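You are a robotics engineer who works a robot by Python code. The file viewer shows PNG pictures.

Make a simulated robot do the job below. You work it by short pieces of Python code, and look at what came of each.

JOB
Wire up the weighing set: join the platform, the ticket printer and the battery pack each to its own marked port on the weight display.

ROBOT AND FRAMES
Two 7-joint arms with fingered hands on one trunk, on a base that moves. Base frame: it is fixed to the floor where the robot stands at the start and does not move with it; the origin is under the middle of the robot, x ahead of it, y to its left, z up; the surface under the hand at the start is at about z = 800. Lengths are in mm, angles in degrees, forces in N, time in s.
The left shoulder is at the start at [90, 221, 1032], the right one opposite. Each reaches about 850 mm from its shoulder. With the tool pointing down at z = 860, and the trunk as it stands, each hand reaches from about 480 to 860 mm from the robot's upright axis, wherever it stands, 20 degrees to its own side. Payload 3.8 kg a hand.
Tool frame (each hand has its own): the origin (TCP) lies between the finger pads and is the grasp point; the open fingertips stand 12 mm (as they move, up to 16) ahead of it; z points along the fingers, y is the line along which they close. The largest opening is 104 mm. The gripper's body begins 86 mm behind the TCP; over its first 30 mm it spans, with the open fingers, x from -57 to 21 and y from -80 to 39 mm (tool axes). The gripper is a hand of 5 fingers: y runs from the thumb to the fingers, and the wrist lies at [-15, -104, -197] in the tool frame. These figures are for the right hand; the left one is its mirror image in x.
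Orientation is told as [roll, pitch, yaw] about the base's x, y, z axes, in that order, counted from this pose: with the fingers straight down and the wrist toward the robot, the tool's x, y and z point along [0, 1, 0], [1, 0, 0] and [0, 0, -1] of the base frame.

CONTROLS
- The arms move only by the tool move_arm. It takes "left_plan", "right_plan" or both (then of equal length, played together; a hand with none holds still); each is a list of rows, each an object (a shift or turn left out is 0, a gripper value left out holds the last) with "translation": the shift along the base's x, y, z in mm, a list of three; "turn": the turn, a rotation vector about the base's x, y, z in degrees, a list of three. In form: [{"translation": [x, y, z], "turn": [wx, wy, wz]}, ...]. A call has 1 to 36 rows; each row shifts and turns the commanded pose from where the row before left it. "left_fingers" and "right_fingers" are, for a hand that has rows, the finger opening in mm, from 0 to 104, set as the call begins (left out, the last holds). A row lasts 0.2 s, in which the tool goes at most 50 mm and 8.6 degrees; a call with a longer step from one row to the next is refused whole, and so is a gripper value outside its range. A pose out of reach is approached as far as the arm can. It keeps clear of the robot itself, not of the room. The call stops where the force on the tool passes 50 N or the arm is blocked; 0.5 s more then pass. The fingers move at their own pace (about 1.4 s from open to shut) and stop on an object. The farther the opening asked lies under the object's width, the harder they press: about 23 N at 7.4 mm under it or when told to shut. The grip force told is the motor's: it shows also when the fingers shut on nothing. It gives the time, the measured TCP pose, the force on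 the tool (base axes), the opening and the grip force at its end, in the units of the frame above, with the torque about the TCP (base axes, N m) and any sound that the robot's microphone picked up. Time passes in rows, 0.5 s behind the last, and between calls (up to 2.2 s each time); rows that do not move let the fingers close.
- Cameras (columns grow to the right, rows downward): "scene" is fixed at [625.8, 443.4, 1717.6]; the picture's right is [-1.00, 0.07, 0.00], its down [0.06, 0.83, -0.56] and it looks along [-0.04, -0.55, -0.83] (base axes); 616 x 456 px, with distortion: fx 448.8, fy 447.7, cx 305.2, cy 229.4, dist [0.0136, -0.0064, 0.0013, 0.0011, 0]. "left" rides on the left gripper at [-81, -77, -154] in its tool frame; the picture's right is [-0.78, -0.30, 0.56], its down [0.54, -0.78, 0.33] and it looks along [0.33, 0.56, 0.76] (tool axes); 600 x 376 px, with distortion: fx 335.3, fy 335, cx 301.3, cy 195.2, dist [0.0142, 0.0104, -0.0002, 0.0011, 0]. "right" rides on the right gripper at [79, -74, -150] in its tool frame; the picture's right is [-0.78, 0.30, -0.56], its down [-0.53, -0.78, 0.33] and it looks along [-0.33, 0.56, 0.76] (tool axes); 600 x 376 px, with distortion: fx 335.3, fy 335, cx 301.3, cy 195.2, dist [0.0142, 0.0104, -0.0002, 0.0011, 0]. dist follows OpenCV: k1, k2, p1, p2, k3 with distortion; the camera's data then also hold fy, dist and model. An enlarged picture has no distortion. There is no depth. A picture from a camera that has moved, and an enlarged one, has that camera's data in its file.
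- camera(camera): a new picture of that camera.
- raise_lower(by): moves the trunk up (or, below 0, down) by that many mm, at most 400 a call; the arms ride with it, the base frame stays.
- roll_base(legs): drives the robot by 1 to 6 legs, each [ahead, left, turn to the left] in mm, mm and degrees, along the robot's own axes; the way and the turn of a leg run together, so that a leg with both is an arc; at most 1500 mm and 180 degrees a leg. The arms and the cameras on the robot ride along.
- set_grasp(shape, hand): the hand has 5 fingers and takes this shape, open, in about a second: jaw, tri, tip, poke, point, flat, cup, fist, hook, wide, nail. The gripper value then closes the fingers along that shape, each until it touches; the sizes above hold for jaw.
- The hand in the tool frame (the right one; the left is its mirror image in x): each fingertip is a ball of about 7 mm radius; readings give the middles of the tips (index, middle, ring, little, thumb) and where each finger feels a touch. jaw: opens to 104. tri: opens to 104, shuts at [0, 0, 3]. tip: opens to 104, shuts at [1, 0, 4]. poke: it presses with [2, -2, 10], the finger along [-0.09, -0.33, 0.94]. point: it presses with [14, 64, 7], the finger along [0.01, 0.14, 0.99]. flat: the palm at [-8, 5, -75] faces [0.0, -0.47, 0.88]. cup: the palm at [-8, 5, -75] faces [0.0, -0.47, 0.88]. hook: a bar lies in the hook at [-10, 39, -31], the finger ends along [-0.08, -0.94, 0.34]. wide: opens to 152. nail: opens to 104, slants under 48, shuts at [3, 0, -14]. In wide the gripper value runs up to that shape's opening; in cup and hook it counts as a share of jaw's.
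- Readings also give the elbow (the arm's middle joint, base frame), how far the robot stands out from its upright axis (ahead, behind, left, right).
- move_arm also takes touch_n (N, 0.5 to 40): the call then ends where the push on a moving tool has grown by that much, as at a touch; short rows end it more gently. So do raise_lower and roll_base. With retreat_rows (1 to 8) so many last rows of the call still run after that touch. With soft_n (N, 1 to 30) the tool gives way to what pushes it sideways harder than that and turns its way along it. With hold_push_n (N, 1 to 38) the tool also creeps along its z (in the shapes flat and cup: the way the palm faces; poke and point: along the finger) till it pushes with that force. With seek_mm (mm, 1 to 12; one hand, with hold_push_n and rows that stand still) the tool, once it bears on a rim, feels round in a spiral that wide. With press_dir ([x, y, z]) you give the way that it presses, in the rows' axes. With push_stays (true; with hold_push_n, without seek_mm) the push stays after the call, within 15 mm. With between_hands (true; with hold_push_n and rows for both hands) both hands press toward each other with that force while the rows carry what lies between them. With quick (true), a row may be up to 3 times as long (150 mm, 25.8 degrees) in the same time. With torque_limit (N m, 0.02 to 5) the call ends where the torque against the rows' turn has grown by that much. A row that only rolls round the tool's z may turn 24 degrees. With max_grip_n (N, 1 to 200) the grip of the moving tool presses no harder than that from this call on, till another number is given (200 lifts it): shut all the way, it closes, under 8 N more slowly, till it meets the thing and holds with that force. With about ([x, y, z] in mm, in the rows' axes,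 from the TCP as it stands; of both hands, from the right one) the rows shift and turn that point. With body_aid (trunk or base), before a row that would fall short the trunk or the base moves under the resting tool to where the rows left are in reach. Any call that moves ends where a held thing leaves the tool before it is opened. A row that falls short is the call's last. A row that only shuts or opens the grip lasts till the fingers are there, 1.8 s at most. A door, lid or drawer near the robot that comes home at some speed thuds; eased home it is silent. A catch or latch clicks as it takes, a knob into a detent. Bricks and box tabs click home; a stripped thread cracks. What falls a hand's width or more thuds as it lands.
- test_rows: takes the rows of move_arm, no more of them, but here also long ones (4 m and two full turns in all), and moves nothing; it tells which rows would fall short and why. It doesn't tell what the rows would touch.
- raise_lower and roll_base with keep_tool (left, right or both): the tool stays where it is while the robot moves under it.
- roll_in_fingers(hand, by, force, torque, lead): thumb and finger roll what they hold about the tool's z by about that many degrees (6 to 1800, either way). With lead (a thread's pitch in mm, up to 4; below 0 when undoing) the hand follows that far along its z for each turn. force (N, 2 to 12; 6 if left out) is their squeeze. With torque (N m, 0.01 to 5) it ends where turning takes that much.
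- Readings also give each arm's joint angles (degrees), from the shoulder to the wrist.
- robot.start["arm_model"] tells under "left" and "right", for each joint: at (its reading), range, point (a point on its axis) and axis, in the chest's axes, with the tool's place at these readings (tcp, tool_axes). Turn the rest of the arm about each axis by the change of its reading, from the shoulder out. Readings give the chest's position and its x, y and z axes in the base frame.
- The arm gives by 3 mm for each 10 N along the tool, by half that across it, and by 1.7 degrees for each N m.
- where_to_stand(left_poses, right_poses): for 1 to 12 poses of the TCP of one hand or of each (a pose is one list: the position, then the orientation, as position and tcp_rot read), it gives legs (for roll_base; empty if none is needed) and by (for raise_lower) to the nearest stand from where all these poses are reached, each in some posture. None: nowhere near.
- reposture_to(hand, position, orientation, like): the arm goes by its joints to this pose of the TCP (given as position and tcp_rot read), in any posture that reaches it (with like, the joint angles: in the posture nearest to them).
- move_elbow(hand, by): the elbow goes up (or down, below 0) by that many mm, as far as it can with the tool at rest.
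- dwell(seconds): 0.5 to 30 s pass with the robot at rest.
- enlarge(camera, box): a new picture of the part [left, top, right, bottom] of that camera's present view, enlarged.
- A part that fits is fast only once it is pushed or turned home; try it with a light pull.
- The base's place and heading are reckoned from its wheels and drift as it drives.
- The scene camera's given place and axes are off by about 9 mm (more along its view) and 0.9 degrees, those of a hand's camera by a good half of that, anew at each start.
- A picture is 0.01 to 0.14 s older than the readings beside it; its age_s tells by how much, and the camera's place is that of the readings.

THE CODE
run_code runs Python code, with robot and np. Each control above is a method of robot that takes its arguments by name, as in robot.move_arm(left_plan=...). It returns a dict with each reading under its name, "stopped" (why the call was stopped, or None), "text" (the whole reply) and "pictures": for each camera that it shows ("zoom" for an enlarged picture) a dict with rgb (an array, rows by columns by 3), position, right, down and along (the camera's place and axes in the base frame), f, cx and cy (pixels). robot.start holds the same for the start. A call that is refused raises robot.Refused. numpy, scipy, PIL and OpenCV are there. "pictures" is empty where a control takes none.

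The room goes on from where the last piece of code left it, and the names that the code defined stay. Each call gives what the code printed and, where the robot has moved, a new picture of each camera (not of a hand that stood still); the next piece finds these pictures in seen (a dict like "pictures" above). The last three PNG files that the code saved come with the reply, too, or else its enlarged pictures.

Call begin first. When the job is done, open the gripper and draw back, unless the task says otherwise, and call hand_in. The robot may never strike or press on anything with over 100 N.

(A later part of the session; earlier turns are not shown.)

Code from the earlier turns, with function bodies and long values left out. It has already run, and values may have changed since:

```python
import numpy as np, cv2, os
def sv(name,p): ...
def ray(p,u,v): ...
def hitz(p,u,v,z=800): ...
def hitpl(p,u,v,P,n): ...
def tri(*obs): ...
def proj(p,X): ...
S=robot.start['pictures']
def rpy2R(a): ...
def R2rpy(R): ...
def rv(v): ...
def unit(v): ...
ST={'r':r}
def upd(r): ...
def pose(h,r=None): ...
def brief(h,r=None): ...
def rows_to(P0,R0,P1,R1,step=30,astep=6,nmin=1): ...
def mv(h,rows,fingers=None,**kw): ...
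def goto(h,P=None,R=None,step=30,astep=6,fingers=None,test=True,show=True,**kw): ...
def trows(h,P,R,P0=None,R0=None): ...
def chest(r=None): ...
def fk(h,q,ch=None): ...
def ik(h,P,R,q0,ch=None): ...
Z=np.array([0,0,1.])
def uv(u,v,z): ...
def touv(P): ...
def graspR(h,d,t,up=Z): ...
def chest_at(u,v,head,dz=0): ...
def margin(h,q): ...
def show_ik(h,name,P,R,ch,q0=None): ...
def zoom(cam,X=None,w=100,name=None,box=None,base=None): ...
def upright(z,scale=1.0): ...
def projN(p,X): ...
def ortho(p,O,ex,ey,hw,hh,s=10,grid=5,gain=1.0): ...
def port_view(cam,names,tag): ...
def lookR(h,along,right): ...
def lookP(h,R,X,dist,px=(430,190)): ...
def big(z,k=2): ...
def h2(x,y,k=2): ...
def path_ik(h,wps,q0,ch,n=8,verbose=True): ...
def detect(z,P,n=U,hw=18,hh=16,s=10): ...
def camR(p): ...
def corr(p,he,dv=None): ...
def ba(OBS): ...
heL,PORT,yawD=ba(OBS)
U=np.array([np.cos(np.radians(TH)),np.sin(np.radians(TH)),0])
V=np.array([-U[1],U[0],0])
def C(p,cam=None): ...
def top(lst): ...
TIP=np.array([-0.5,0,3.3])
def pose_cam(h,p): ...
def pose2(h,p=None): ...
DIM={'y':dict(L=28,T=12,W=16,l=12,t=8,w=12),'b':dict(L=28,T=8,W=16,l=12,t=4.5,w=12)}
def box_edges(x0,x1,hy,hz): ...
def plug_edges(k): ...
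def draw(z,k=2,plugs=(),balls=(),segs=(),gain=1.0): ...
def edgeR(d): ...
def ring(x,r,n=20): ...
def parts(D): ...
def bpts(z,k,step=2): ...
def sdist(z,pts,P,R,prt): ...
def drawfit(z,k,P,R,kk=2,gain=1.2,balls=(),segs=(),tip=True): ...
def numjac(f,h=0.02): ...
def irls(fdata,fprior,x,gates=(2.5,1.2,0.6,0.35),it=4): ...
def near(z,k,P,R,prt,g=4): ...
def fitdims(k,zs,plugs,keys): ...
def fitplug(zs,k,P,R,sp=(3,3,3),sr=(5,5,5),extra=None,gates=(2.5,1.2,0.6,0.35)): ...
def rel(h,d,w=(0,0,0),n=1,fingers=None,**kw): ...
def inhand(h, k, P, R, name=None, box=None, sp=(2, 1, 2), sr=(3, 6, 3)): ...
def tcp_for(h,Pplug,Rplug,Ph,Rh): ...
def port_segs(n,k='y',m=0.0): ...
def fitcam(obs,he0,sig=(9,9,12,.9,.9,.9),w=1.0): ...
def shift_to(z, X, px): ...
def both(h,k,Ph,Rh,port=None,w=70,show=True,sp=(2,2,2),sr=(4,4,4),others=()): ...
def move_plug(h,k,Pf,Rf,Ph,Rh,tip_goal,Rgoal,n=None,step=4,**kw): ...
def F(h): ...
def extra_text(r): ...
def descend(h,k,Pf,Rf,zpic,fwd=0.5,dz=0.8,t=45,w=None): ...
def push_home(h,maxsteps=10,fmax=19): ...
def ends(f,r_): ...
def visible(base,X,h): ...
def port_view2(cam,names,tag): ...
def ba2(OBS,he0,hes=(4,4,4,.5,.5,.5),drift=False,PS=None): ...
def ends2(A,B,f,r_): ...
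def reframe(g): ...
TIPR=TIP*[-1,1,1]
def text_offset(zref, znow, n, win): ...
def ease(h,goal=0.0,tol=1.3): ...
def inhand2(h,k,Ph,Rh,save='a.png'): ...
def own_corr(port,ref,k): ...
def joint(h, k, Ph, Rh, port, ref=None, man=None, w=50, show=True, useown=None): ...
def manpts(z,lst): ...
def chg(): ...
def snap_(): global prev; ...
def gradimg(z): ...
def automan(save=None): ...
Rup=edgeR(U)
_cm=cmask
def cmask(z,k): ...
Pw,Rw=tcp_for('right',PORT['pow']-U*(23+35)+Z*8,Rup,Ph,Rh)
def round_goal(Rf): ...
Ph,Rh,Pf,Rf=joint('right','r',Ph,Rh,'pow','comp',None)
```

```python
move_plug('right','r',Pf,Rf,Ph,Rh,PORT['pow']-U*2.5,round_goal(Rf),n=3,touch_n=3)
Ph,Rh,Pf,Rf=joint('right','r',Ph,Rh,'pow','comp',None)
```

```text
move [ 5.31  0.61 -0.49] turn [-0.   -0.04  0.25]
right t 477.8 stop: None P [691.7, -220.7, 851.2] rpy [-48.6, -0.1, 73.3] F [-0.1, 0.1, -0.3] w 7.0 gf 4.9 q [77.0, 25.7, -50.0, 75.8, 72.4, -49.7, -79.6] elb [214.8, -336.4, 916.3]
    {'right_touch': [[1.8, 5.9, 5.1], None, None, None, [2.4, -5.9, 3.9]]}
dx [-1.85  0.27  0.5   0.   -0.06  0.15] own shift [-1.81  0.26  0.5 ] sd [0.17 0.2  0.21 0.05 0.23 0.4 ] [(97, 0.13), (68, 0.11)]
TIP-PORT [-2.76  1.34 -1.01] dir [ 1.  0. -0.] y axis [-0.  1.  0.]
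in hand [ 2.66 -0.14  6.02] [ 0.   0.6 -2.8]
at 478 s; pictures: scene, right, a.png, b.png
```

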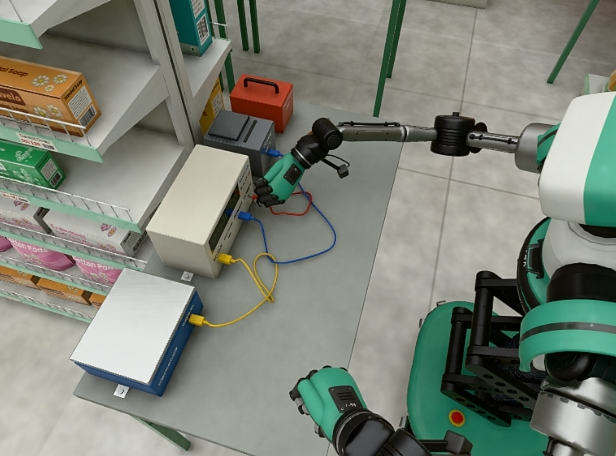

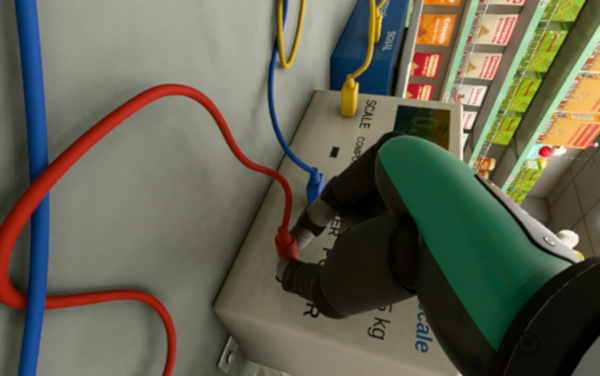

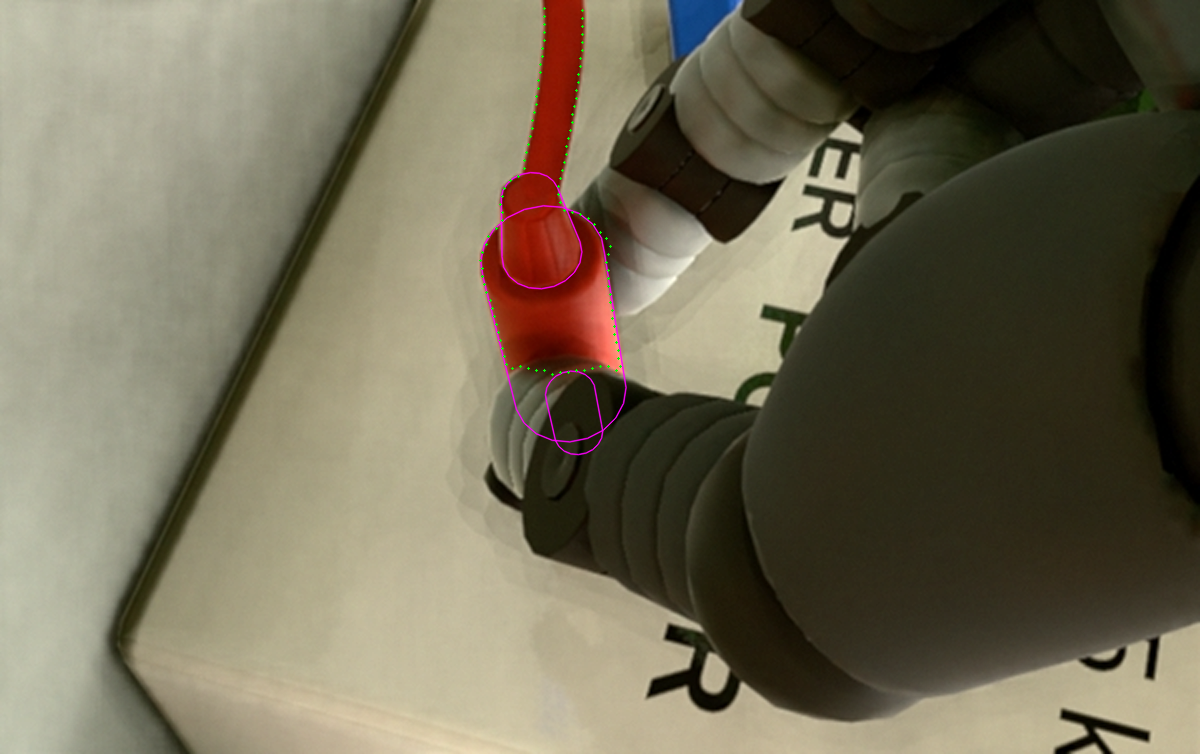

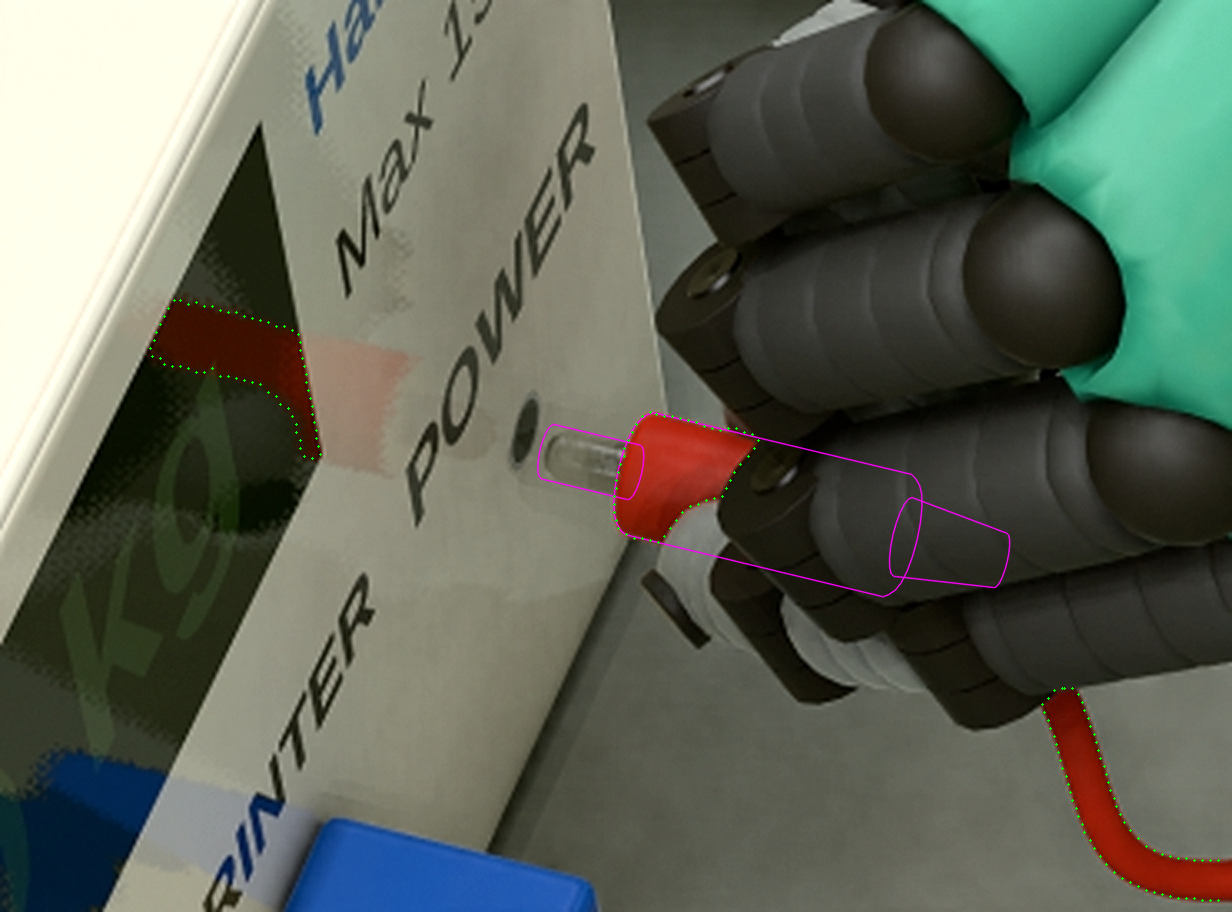

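```python
rel('right',U*0.7-V*1.1+Z*0.8,n=2,touch_n=3);brief('right')
Ph,Rh,Pf,Rf=joint('right','r',Ph,Rh,'pow','comp',None)
```

```text
right t 478.4 stop: None P [694.0, -222.3, 851.2] rpy [-48.6, -0.1, 73.3] F [0.2, -0.6, 0.9] w 7.0 gf 5.3 q [77.0, 25.8, -49.9, 75.7, 72.6, -49.8, -79.8] elb [214.8, -336.4, 916.3]
    {'right_touch': [[1.4, 5.5, 5.6], None, None, None, [2.2, -5.7, 3.8]]}
dx [-0.61 -0.44 -0.43  0.    0.    0.2 ] own shift [-0.83 -0.63 -0.32] sd [0.16 0.2  0.21 0.05 0.23 0.39] [(94, 0.12), (70, 0.12)]
TIP-PORT [-2.26  0.3   0.11] dir [1.   0.01 0.  ] y axis [-0.01  1.    0.  ]
in hand [2.59 0.03 6.27] [ 0.    0.6  -2.61]
at 478 s; pictures: scene, a.png, b.png
```

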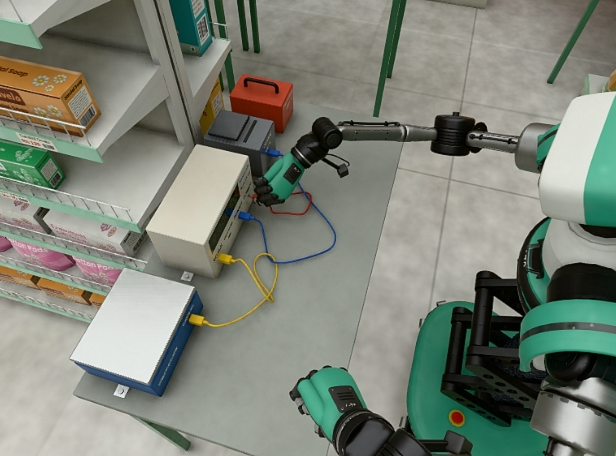

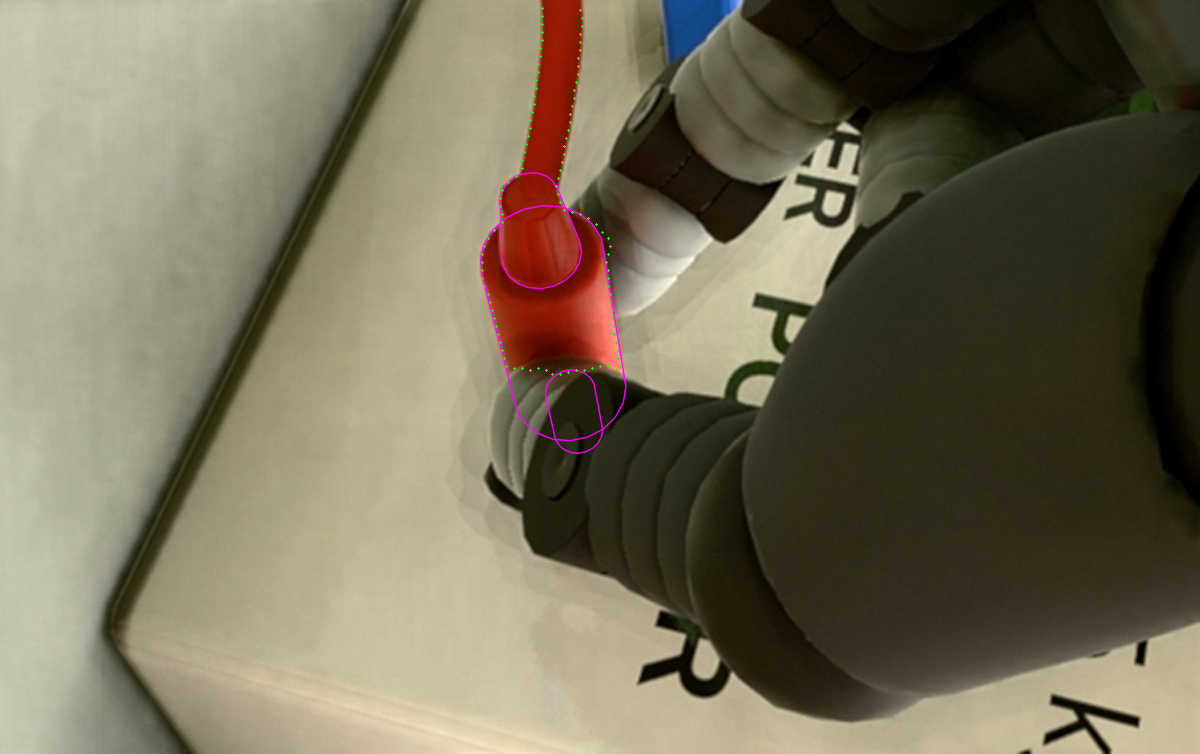

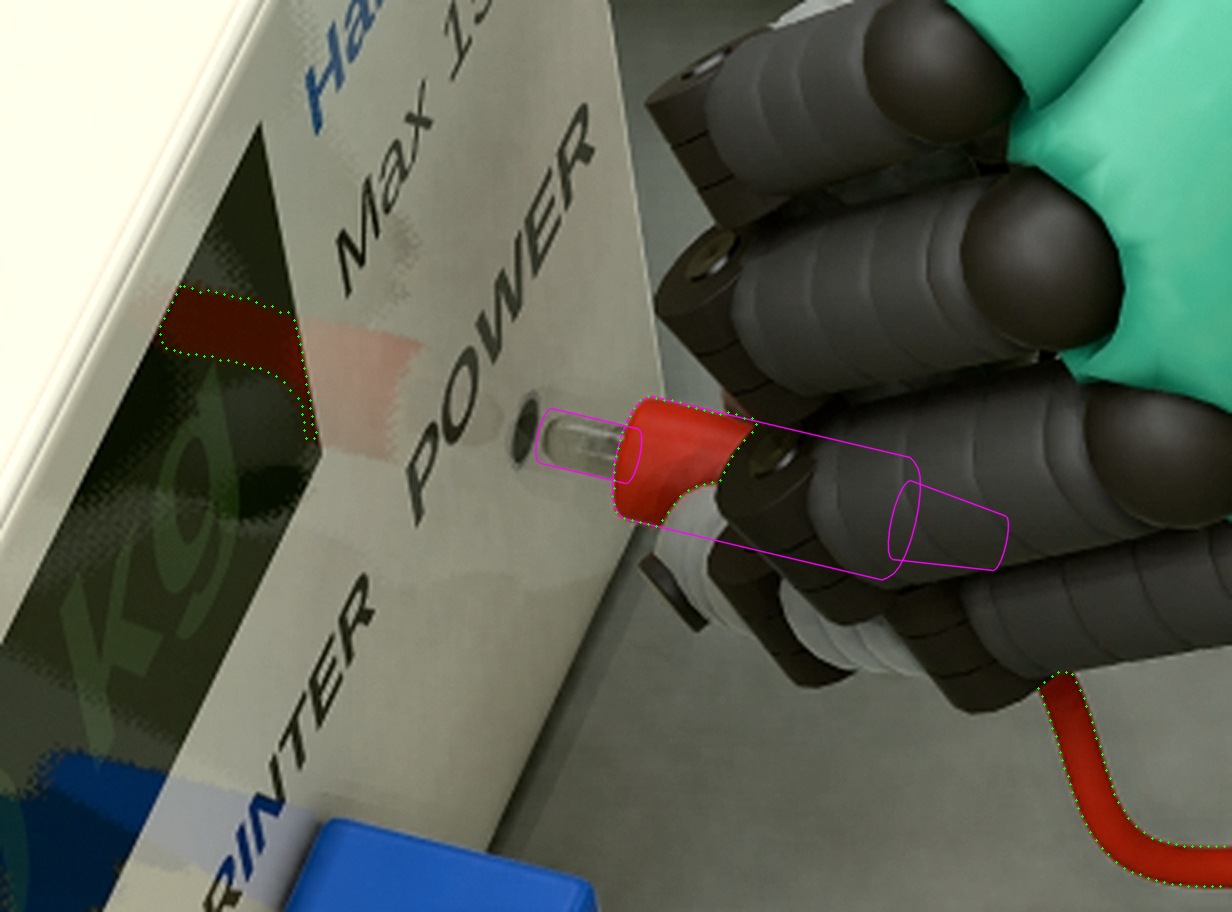

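```python
r=rel('right',U*5.5-V*0.2,n=6,touch_n=3);brief('right');print(F('right'),extra_text(r))
Ph,Rh,Pf,Rf=joint('right','r',Ph,Rh,'pow','comp',None)
```

```text
right t 480.1 stop: None P [697.9, -222.4, 851.2] rpy [-48.6, -0.1, 73.3] F [-3.4, 0.4, -0.2] w 6.1 gf 10.1 q [77.6, 24.8, -49.8, 73.8, 73.0, -49.9, -80.9] elb [218.2, -337.2, 919.6]
    {'right_touch': [[2.2, 4.4, 5.5], None, None, None, [2.4, -5.2, 4.2]]}
[-3.33 -0.78 -0.2 ] []
dx [-1.27 -0.47  0.71 -0.   -0.15 -2.16] own shift [-0.41 -0.19  1.23] sd [0.17 0.2  0.21 0.05 0.23 0.42] [(96, 0.12), (64, 0.1)]
TIP-PORT [1.99 0.21 0.1 ] dir [ 1.   -0.03  0.  ] y axis [0.03 1.   0.  ]
in hand [ 3.56 -0.21  5.96] [-0.01  0.45 -4.77]
at 480 s; pictures: scene, right, a.png, b.png
```

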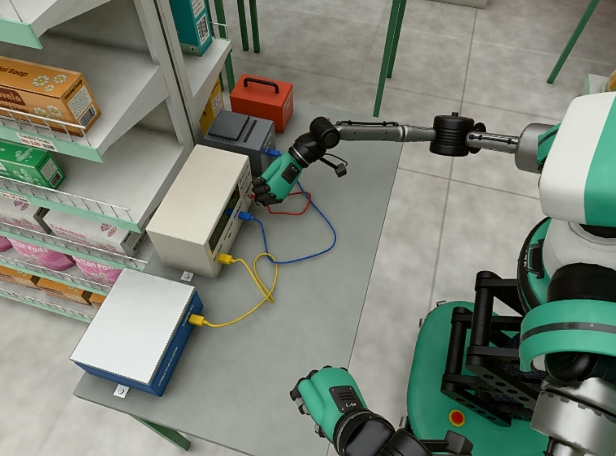

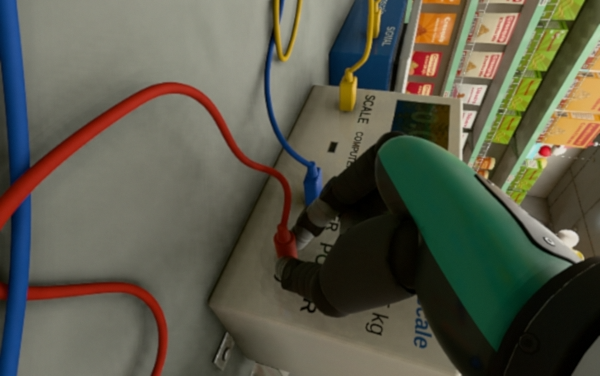

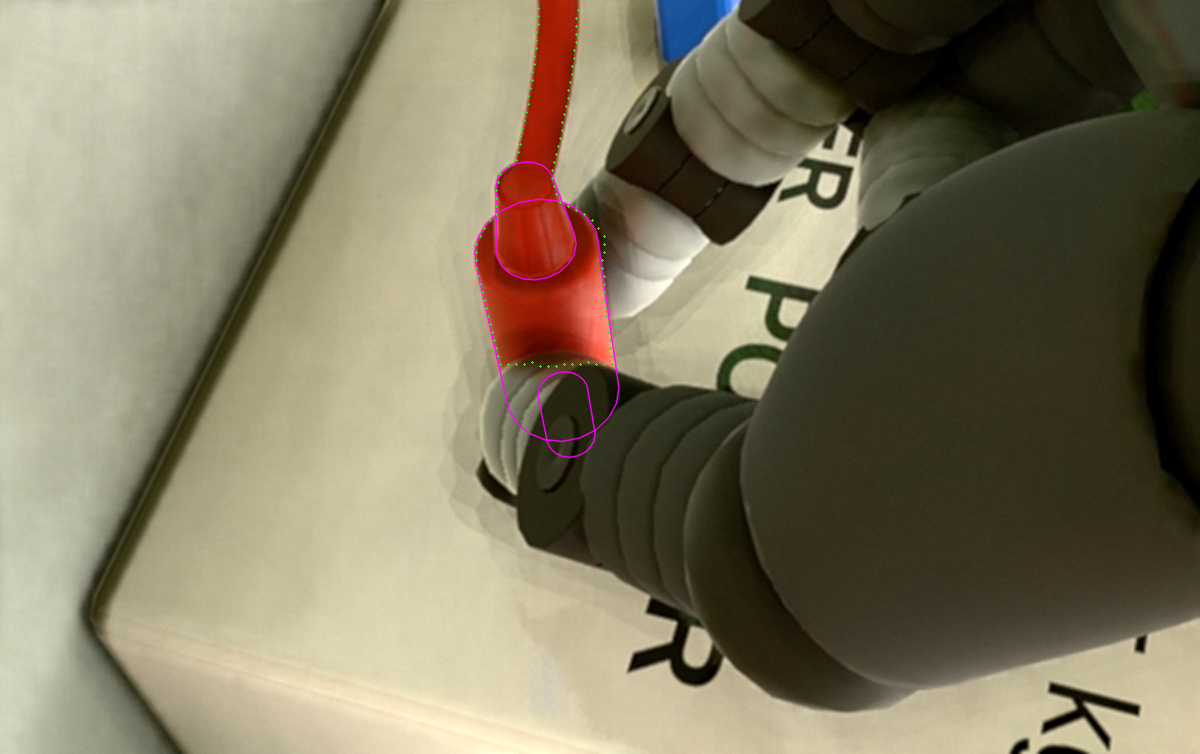

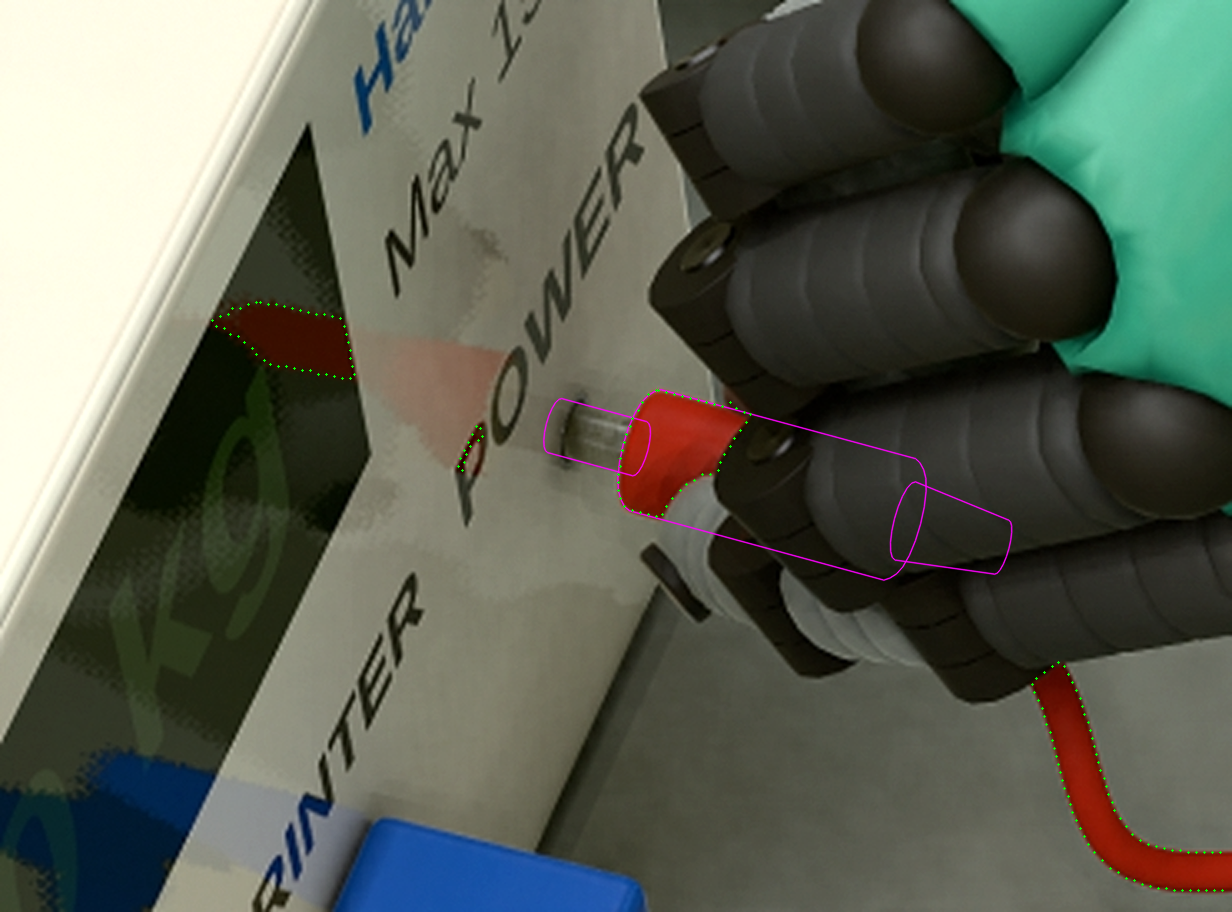

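```python
r=rel('right',U*1.5,n=3,touch_n=6,max_grip_n=16);brief('right');print(F('right'),extra_text(r))
r=rel('right',U*1.5,n=3,touch_n=6,max_grip_n=22);brief('right');print(F('right'),extra_text(r))
Ph,Rh,Pf,Rf=joint('right','r',Ph,Rh,'pow','comp',None)
```

```text
right t 481.1 stop: None P [698.4, -224.6, 852.0] rpy [-48.6, -0.1, 73.3] F [-3.6, 1.7, 0.7] w 5.2 gf 16.2 q [77.8, 24.7, -49.8, 73.4, 73.1, -50.0, -81.1] elb [219.8, -334.1, 920.7]
    {'right_touch': [[2.7, 4.4, 4.5], None, None, None, [3.2, -7.0, 4.2]]}
[-3.96  0.37  0.7 ] []
right t 482.2 stop: stopped in row 3 (right hand): the held thing left the tool; the commanded pose is now the measured one P [699.1, -222.9, 853.1] rpy [-48.6, -0.1, 73.3] F [0.4, 0.0, 0.4] w 0.1 gf 20.9 q [77.9, 24.4, -49.7, 73.0, 73.2, -49.9, -81.4] elb [219.6, -336.0, 923.1]
[0.38 0.14 0.4 ] ['stopped in row 3 (right hand): the held thing left the tool; the commanded pose is now the measured one']
dx [-6.25  2.11 -0.24 -0.    1.3   2.65] own shift [ 5.    6.64 -2.63] sd [0.19 0.21 0.21 0.05 0.23 0.24] [(26, 0.19), (21, 0.16)]
TIP-PORT [-1.49  3.38 -0.08] dir [ 1.    0.02 -0.02] y axis [-0.02  1.    0.  ]
in hand [ 9.31 -3.94 -4.17] [ 0.05  1.75 -2.12]
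at 483 s; pictures: scene, right, a.png, b.png
```

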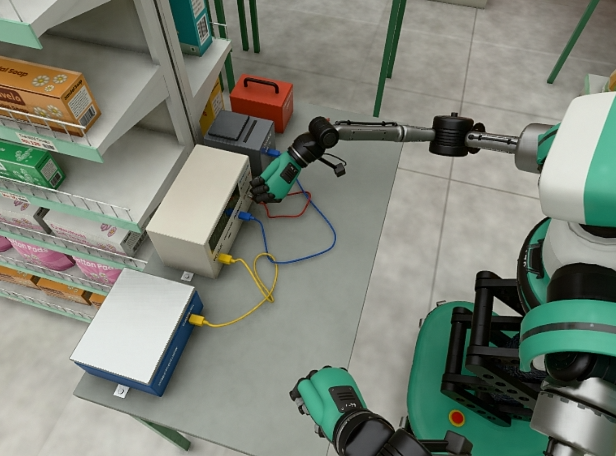

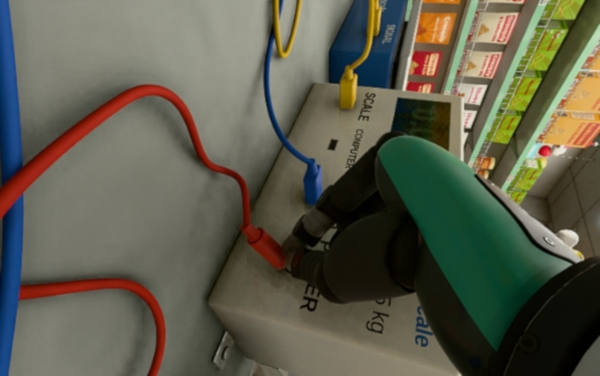

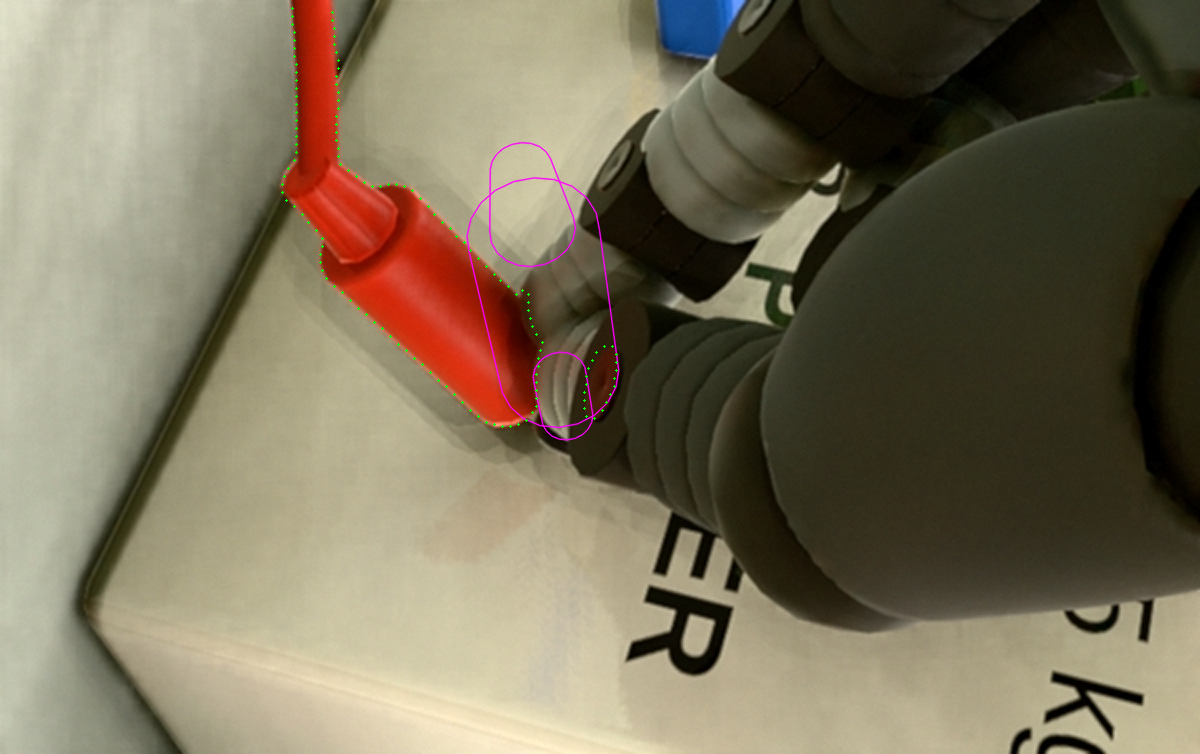

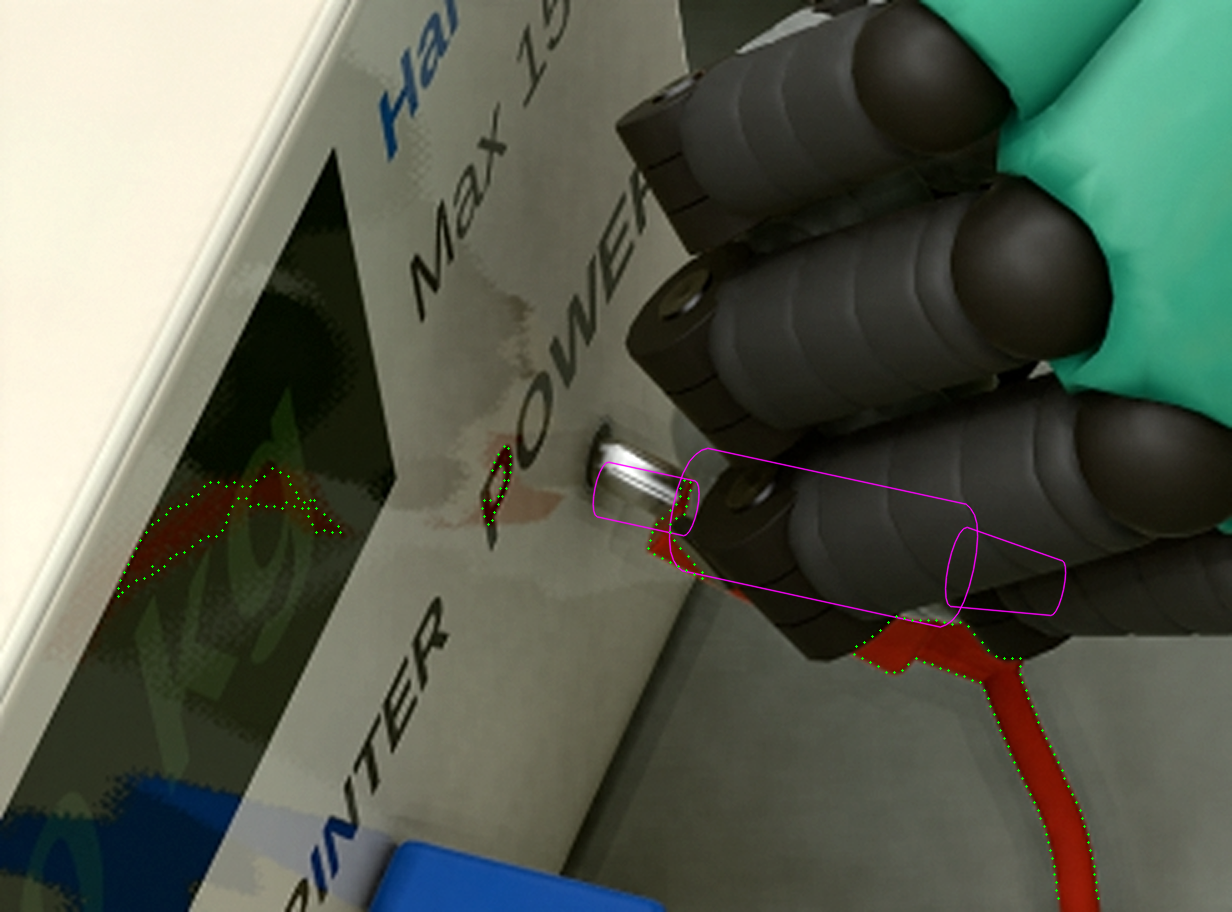

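```python
print(DIM, TIP, TIPR)
z=zoom('right',box=[205,185,345,315],name='own');G=C(z);Pt,Rt=pose_cam('right',z)
print(ST['r']['right_fingertips'])
a=np.radians(28)
d0=U*np.cos(a)+Z*np.sin(a)
R0=np.column_stack([d0,V,np.cross(d0,V)])
P0=PORT['pow']+U*1-d0*23
s=C(zoom('scene',P0,60,'scn',base=C(S['scene'],'scene')))
sv('a.png',drawfit(G,'r',P0,R0,gain=1.5));sv('b.png',drawfit(s,'r',P0,R0))
```

```text
{'y': {'L': np.float64(27.956037068028415), 'T': np.float64(13.106311380466028), 'W': np.float64(16.971139101975727), 'l': 12, 't': 8, 'w': 12, 'rr': np.float64(1.852417174327626), 's0': np.float64(3.994709456127067), 's1': np.float64(2.8796744698741663), 'sl': np.float64(10.086034034938402)}, 'b': {'L': 28, 'T': 10, 'W': 17, 'l': 9, 't': 4.5, 'w': 12, 'rr': np.float64(1.9863765814799041), 's0': np.float64(3.9545533227275156), 's1': np.float64(2.6602811206998616), 'sl': np.float64(10.021254300023756)}, 'r': {'L': 28, 'R': np.float64(6.151770691892442), 'rr': 0.6, 's0': np.float64(3.9571509115425085), 's1': np.float64(2.7320786620029542), 'sl': np.float64(10.082635383189142), 'l': 9, 't': 5.5}} [-0.5  0.   3.3] [0.5 0.  3.3]
[[1.0, 5.7, 4.2], [-8.1, -4.2, -46.5], [-25.3, -7.2, -56.5], [-36.3, -9.5, -62.1], [-0.9, -5.4, 3.1]]
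at 483 s; pictures: a.png, b.png
```

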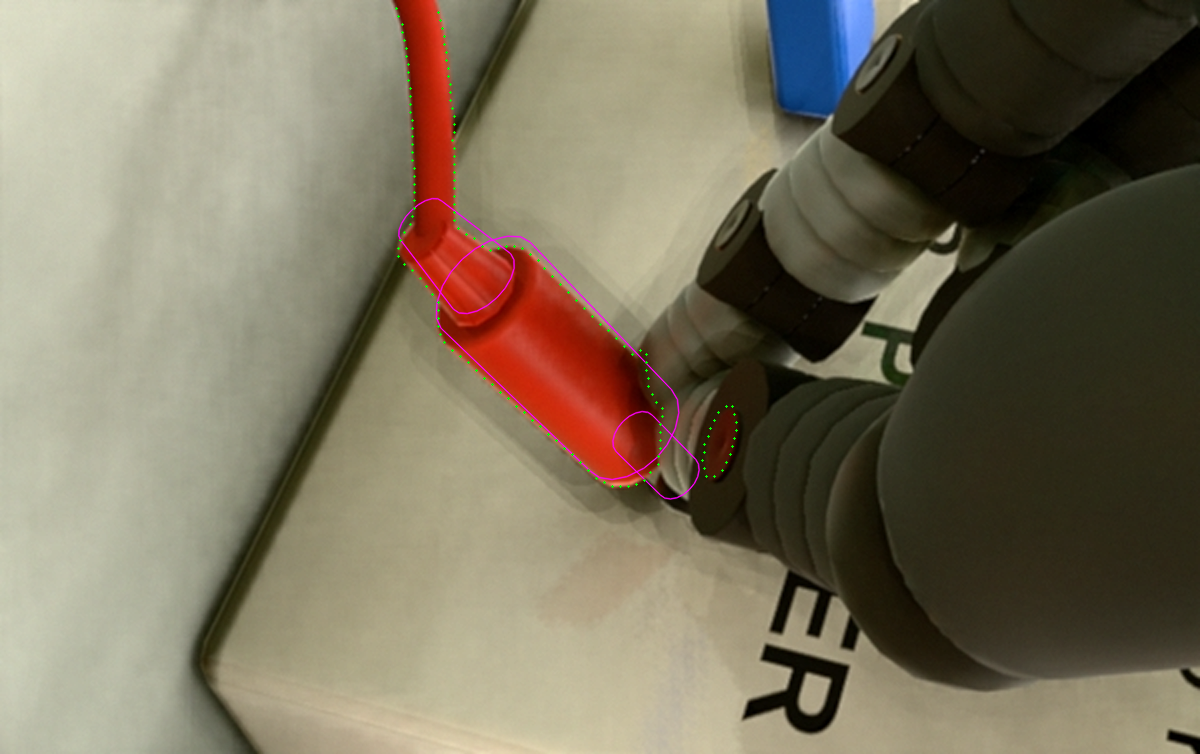

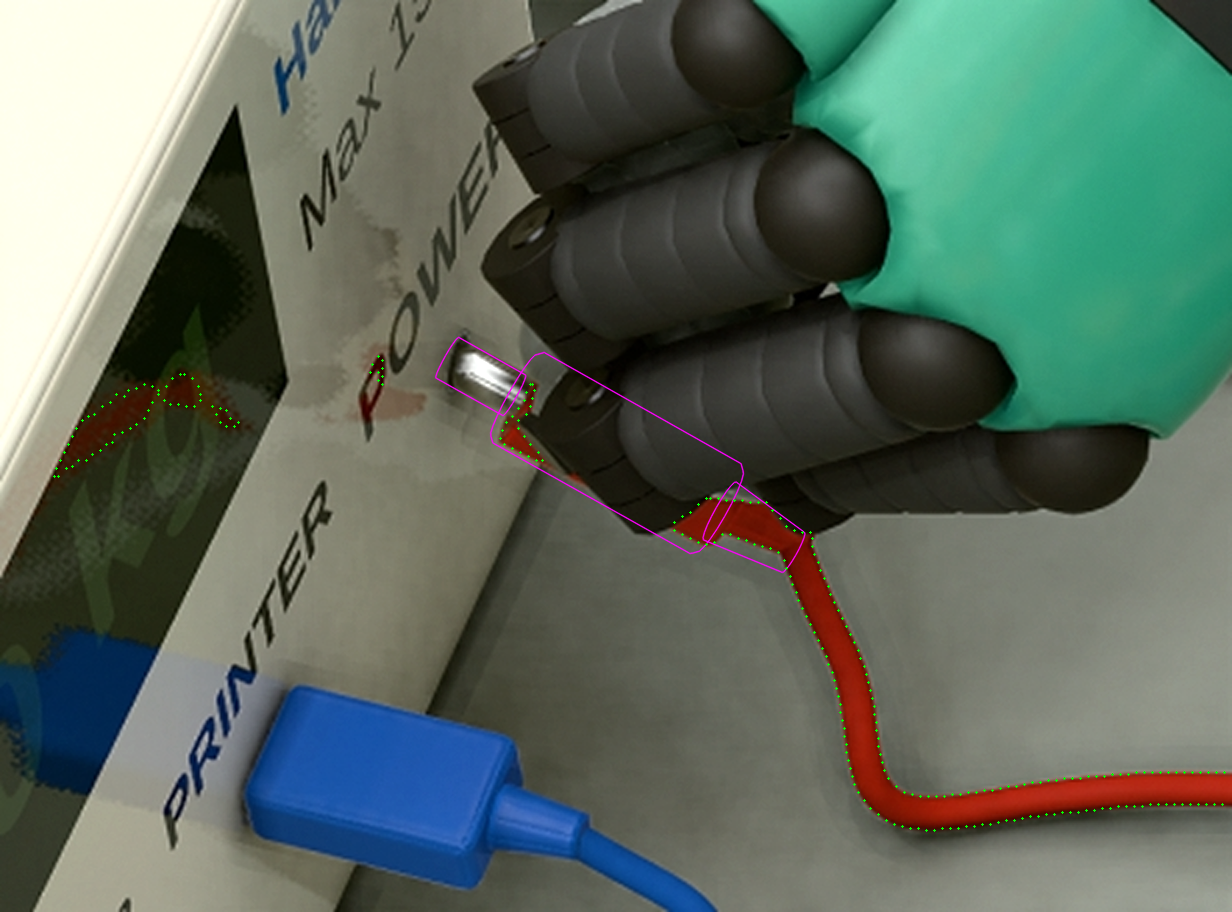

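```python
ex=lambda P,R:np.r_[(touv(P+R[:,0]*23-PORT['pow'])-[0.5,0,0])/np.array([1.2,.8,.8])]
Pf,Rf=fitplug([G,s],'r',P0,R0,sp=(3,3,3),sr=(.05,8,8),extra=ex)
print(touv(Pf),touv(Rf[:,0]),np.degrees(np.arcsin(Rf[2,0])),'tip',touv(Pf+Rf[:,0]*23-PORT['pow']))
Pf1,Rf1=fitplug([G],'r',Pf,Rf,sp=(3,3,3),sr=(.05,8,8))
print(touv(Pf1),touv(Rf1[:,0]),np.degrees(np.arcsin(Rf1[2,0])),'tip',touv(Pf1+Rf1[:,0]*23-PORT['pow']))
sv('a.png',drawfit(G,'r',Pf1,Rf1,gain=1.5))
for j in robot.start['arm_model']['right']['joints'] if 'joints' in robot.start['arm_model']['right'] else []: print(j)
print(robot.start['arm_model']['right'].keys())
d=Rf1[:,0]
for t in (32,40,48):
    for roll in (0,15,25):
        up=rv(d*roll)@Z
        Rg=graspR('right',d,t,up);Pg=Pf1-d*5-Rg@TIPR
        cam=Pg+Rg@np.array([79,-74,-150.]);wr=Pg+Rg@np.array([-15,-104,-197.])
        print(t,roll,'cam',touv(cam),'wrist',touv(wr),'idx kn',touv(Pg+Rg@np.array([15,45,-60.])));trows('right',Pg,Rg)
cz=zoom('scene',Pt+Rt@np.array([60,-74,-150.]),70,'camh');sv('b.png',big(cz) if False else cz['rgb'])
```

```text
fit dx [-1.03 -0.9   0.43  0.    1.15  2.51] sd [0.05 0.03 0.04 0.05 0.19 0.12] [(100, 0.12), (49, 0.1)]
[734.31  25.49 834.92] [0.89 0.04 0.45] 26.82341884736865 tip [ 0.08  0.11 -0.52]
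fit dx [ 1.05 -0.37  0.58  0.   -1.85 -1.25] sd [0.61 0.41 0.63 0.05 0.72 0.5 ] [(134, 0.11)]
[735.    25.17 835.92] [0.88 0.02 0.48] 28.696997099139974 tip [ 0.44 -0.71  1.15]
dict_keys(['at', 'range', 'point', 'axis', 'slides', 'tcp', 'tool_axes'])
32 0 cam [560.42 -53.24 840.09] wrist [566.19 -83.1  945.06] idx kn [667.21  68.48 851.85]
32 15 cam [571.57 -73.32 820.65] wrist [ 583.09 -125.24  916.13] idx kn [662.71  54.92 860.69]
32 25 cam [580.17 -83.18 805.39] wrist [ 596.94 -147.87  891.88] idx kn [660.74  44.65 864.75]
40 0 cam [561.18 -53.22 816.07] wrist [552.3  -83.45 920.73] idx kn [665.26  68.43 843.  ]
40 15 cam [571.84 -67.77 797.27] wrist [ 568.86 -121.8   892.23] idx kn [660.6   56.64 852.05]
40 25 cam [579.74 -74.13 783.14] wrist [ 582.23 -142.03  868.74] idx kn [658.42  47.48 856.47]
48 0 cam [565.27 -53.12 792.4 ] wrist [541.92 -83.71 894.69] idx kn [664.57  68.41 833.97]
48 15 cam [575.42 -61.79 774.27] wrist [ 558.08 -117.44  866.73] idx kn [659.74  58.58 843.24]
48 25 cam [582.57 -64.45 761.33] wrist [ 570.87 -134.77  844.17] idx kn [657.3   50.66 848.06]
at 483 s; pictures: scene, a.png, b.png
```

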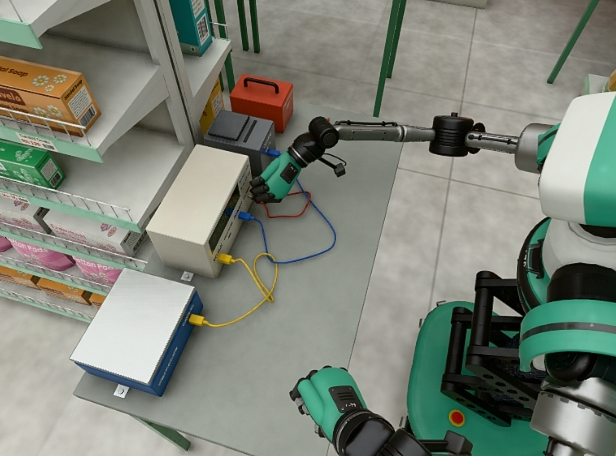

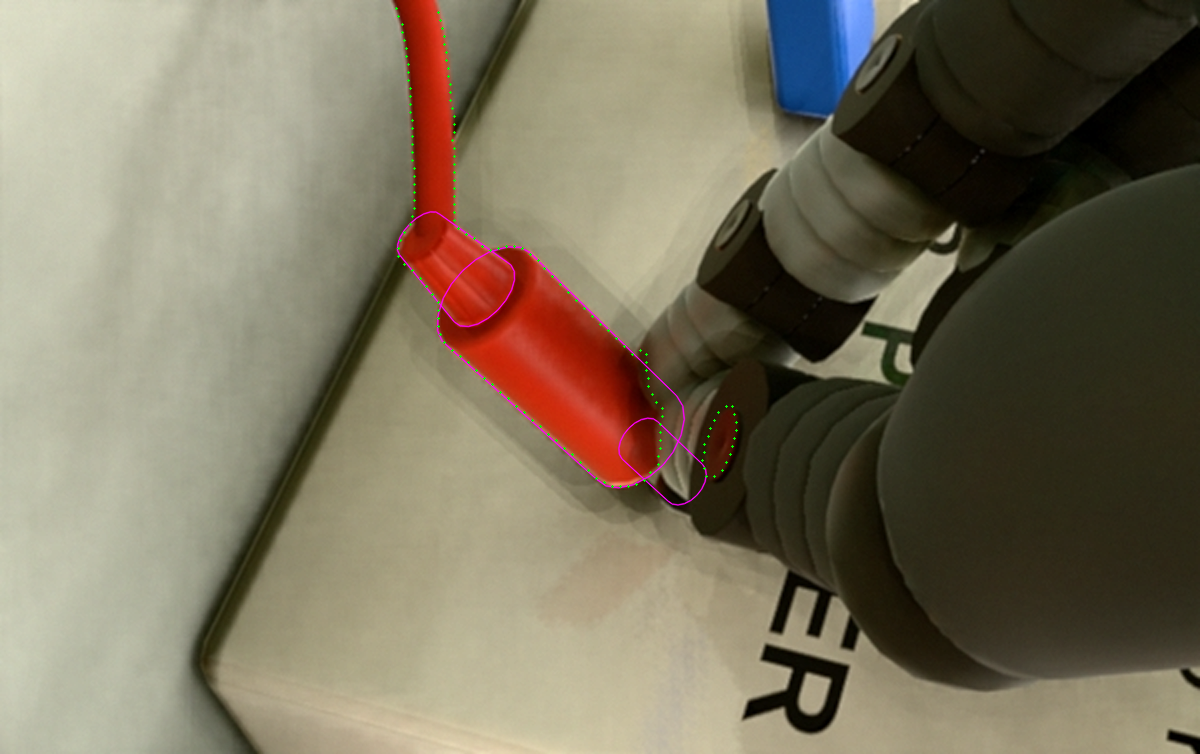

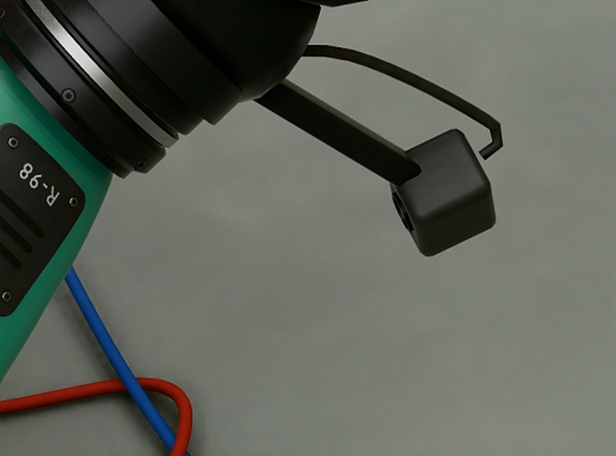

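```python
print(robot.start['arm_model']['right']['range'])
for t,roll in ((38,-15),(42,-20),(46,-25)):
    up=rv(d*roll)@Z
    Rg=graspR('right',d,t,up);Pg=Pf1-d*4-Rg@TIPR
    cam=Pg+Rg@np.array([83,-80,-158.]);wr=Pg+Rg@np.array([-15,-104,-197.])
    print(t,roll,'cam',touv(cam),'wrist',touv(wr),'idx kn',touv(Pg+Rg@np.array([15,45,-60.])),'palm',touv(Pg+Rg@np.array([24,39,-100.])),'thumb base',touv(Pg+Rg@np.array([24,-60,-80.])));print(trows('right',Pg,Rg)[:400])
    Rg2=graspR('right',U,t);print(trows('right',PORT['pow']-U*18-Rg2@TIPR,Rg2)[:400])
lc=robot.camera(camera='left')['pictures']['left'];print(proj(lc,PORT['pow']),touv(lc['position']))
sv('a.png',lc['rgb'])
```

```text
[[-66.0, 170.0], [-23.0, 147.0], [-147.0, 147.0], [2.0, 144.0], [-164.0, 164.0], [-115.0, 115.0], [-172.0, 172.0]]
38 -15 cam [543.52 -37.18 837.92] wrist [544.97 -36.76 946.08] idx kn [672.54  77.68 834.28] palm [631.91  77.59 842.42] thumb base [640.22 -21.94 857.46]
every row is in reach
right fingertips at the last pose, as now bent (base frame): [[698.0, -224.0, 830.0], [655.0, -203.0, 862.0], [655.0, -202.0, 881.0], [655.0, -198.0, 893.0], [696.0, -229.0, 837.0]]
every row is in reach
right fingertips at the last pose, as now bent (base frame): [[703.0, -224.0, 843.0], [675.0, -221.0, 893.0], [682.0, -227.0, 910.0], [687.0, -229.0, 921.0], [703.0, -231.0, 847.0]]
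42 -20 cam [542.11 -32.75 830.03] wrist [536.25 -23.11 937.61] idx kn [674.06  78.71 825.76] palm [632.99  80.15 831.03] thumb base [637.64 -17.88 854.91]
every row is in reach
right fingertips at the last pose, as now bent (base frame): [[698.0, -224.0, 830.0], [655.0, -199.0, 858.0], [654.0, -196.0, 876.0], [653.0, -191.0, 888.0], [695.0, -229.0, 837.0]]
every row is in reach
right fingertips at the last pose, as now bent (base frame): [[703.0, -224.0, 843.0], [672.0, -220.0, 891.0], [678.0, -226.0, 908.0], [682.0, -227.0, 920.0], [703.0, -231.0, 848.0]]
46 -25 cam [541.59 -29.93 822.32] wrist [528.88 -10.76 928.01] idx kn [675.89  78.66 817.28] palm [634.59  81.19 819.63] thumb base [635.57 -14.41 852.19]
every row is in reach
right fingertips at the last pose, as now bent (base frame): [[699.0, -225.0, 830.0], [655.0, -196.0, 853.0], [653.0, -191.0, 871.0], [653.0, -185.0, 882.0], [695.0, -228.0, 837.0]]
every row is in reach
right fingertips at the last pose, as now bent (base frame): [[703.0, -224.0, 843.0], [669.0, -219.0, 889.0], [674.0, -224.0, 907.0], [677.0, -225.0, 919.0], [702.0, -231.0, 848.0]]
[269.84  20.67] [ 302.8   501.62 1137.6 ]
at 483 s; pictures: scene, a.png
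```

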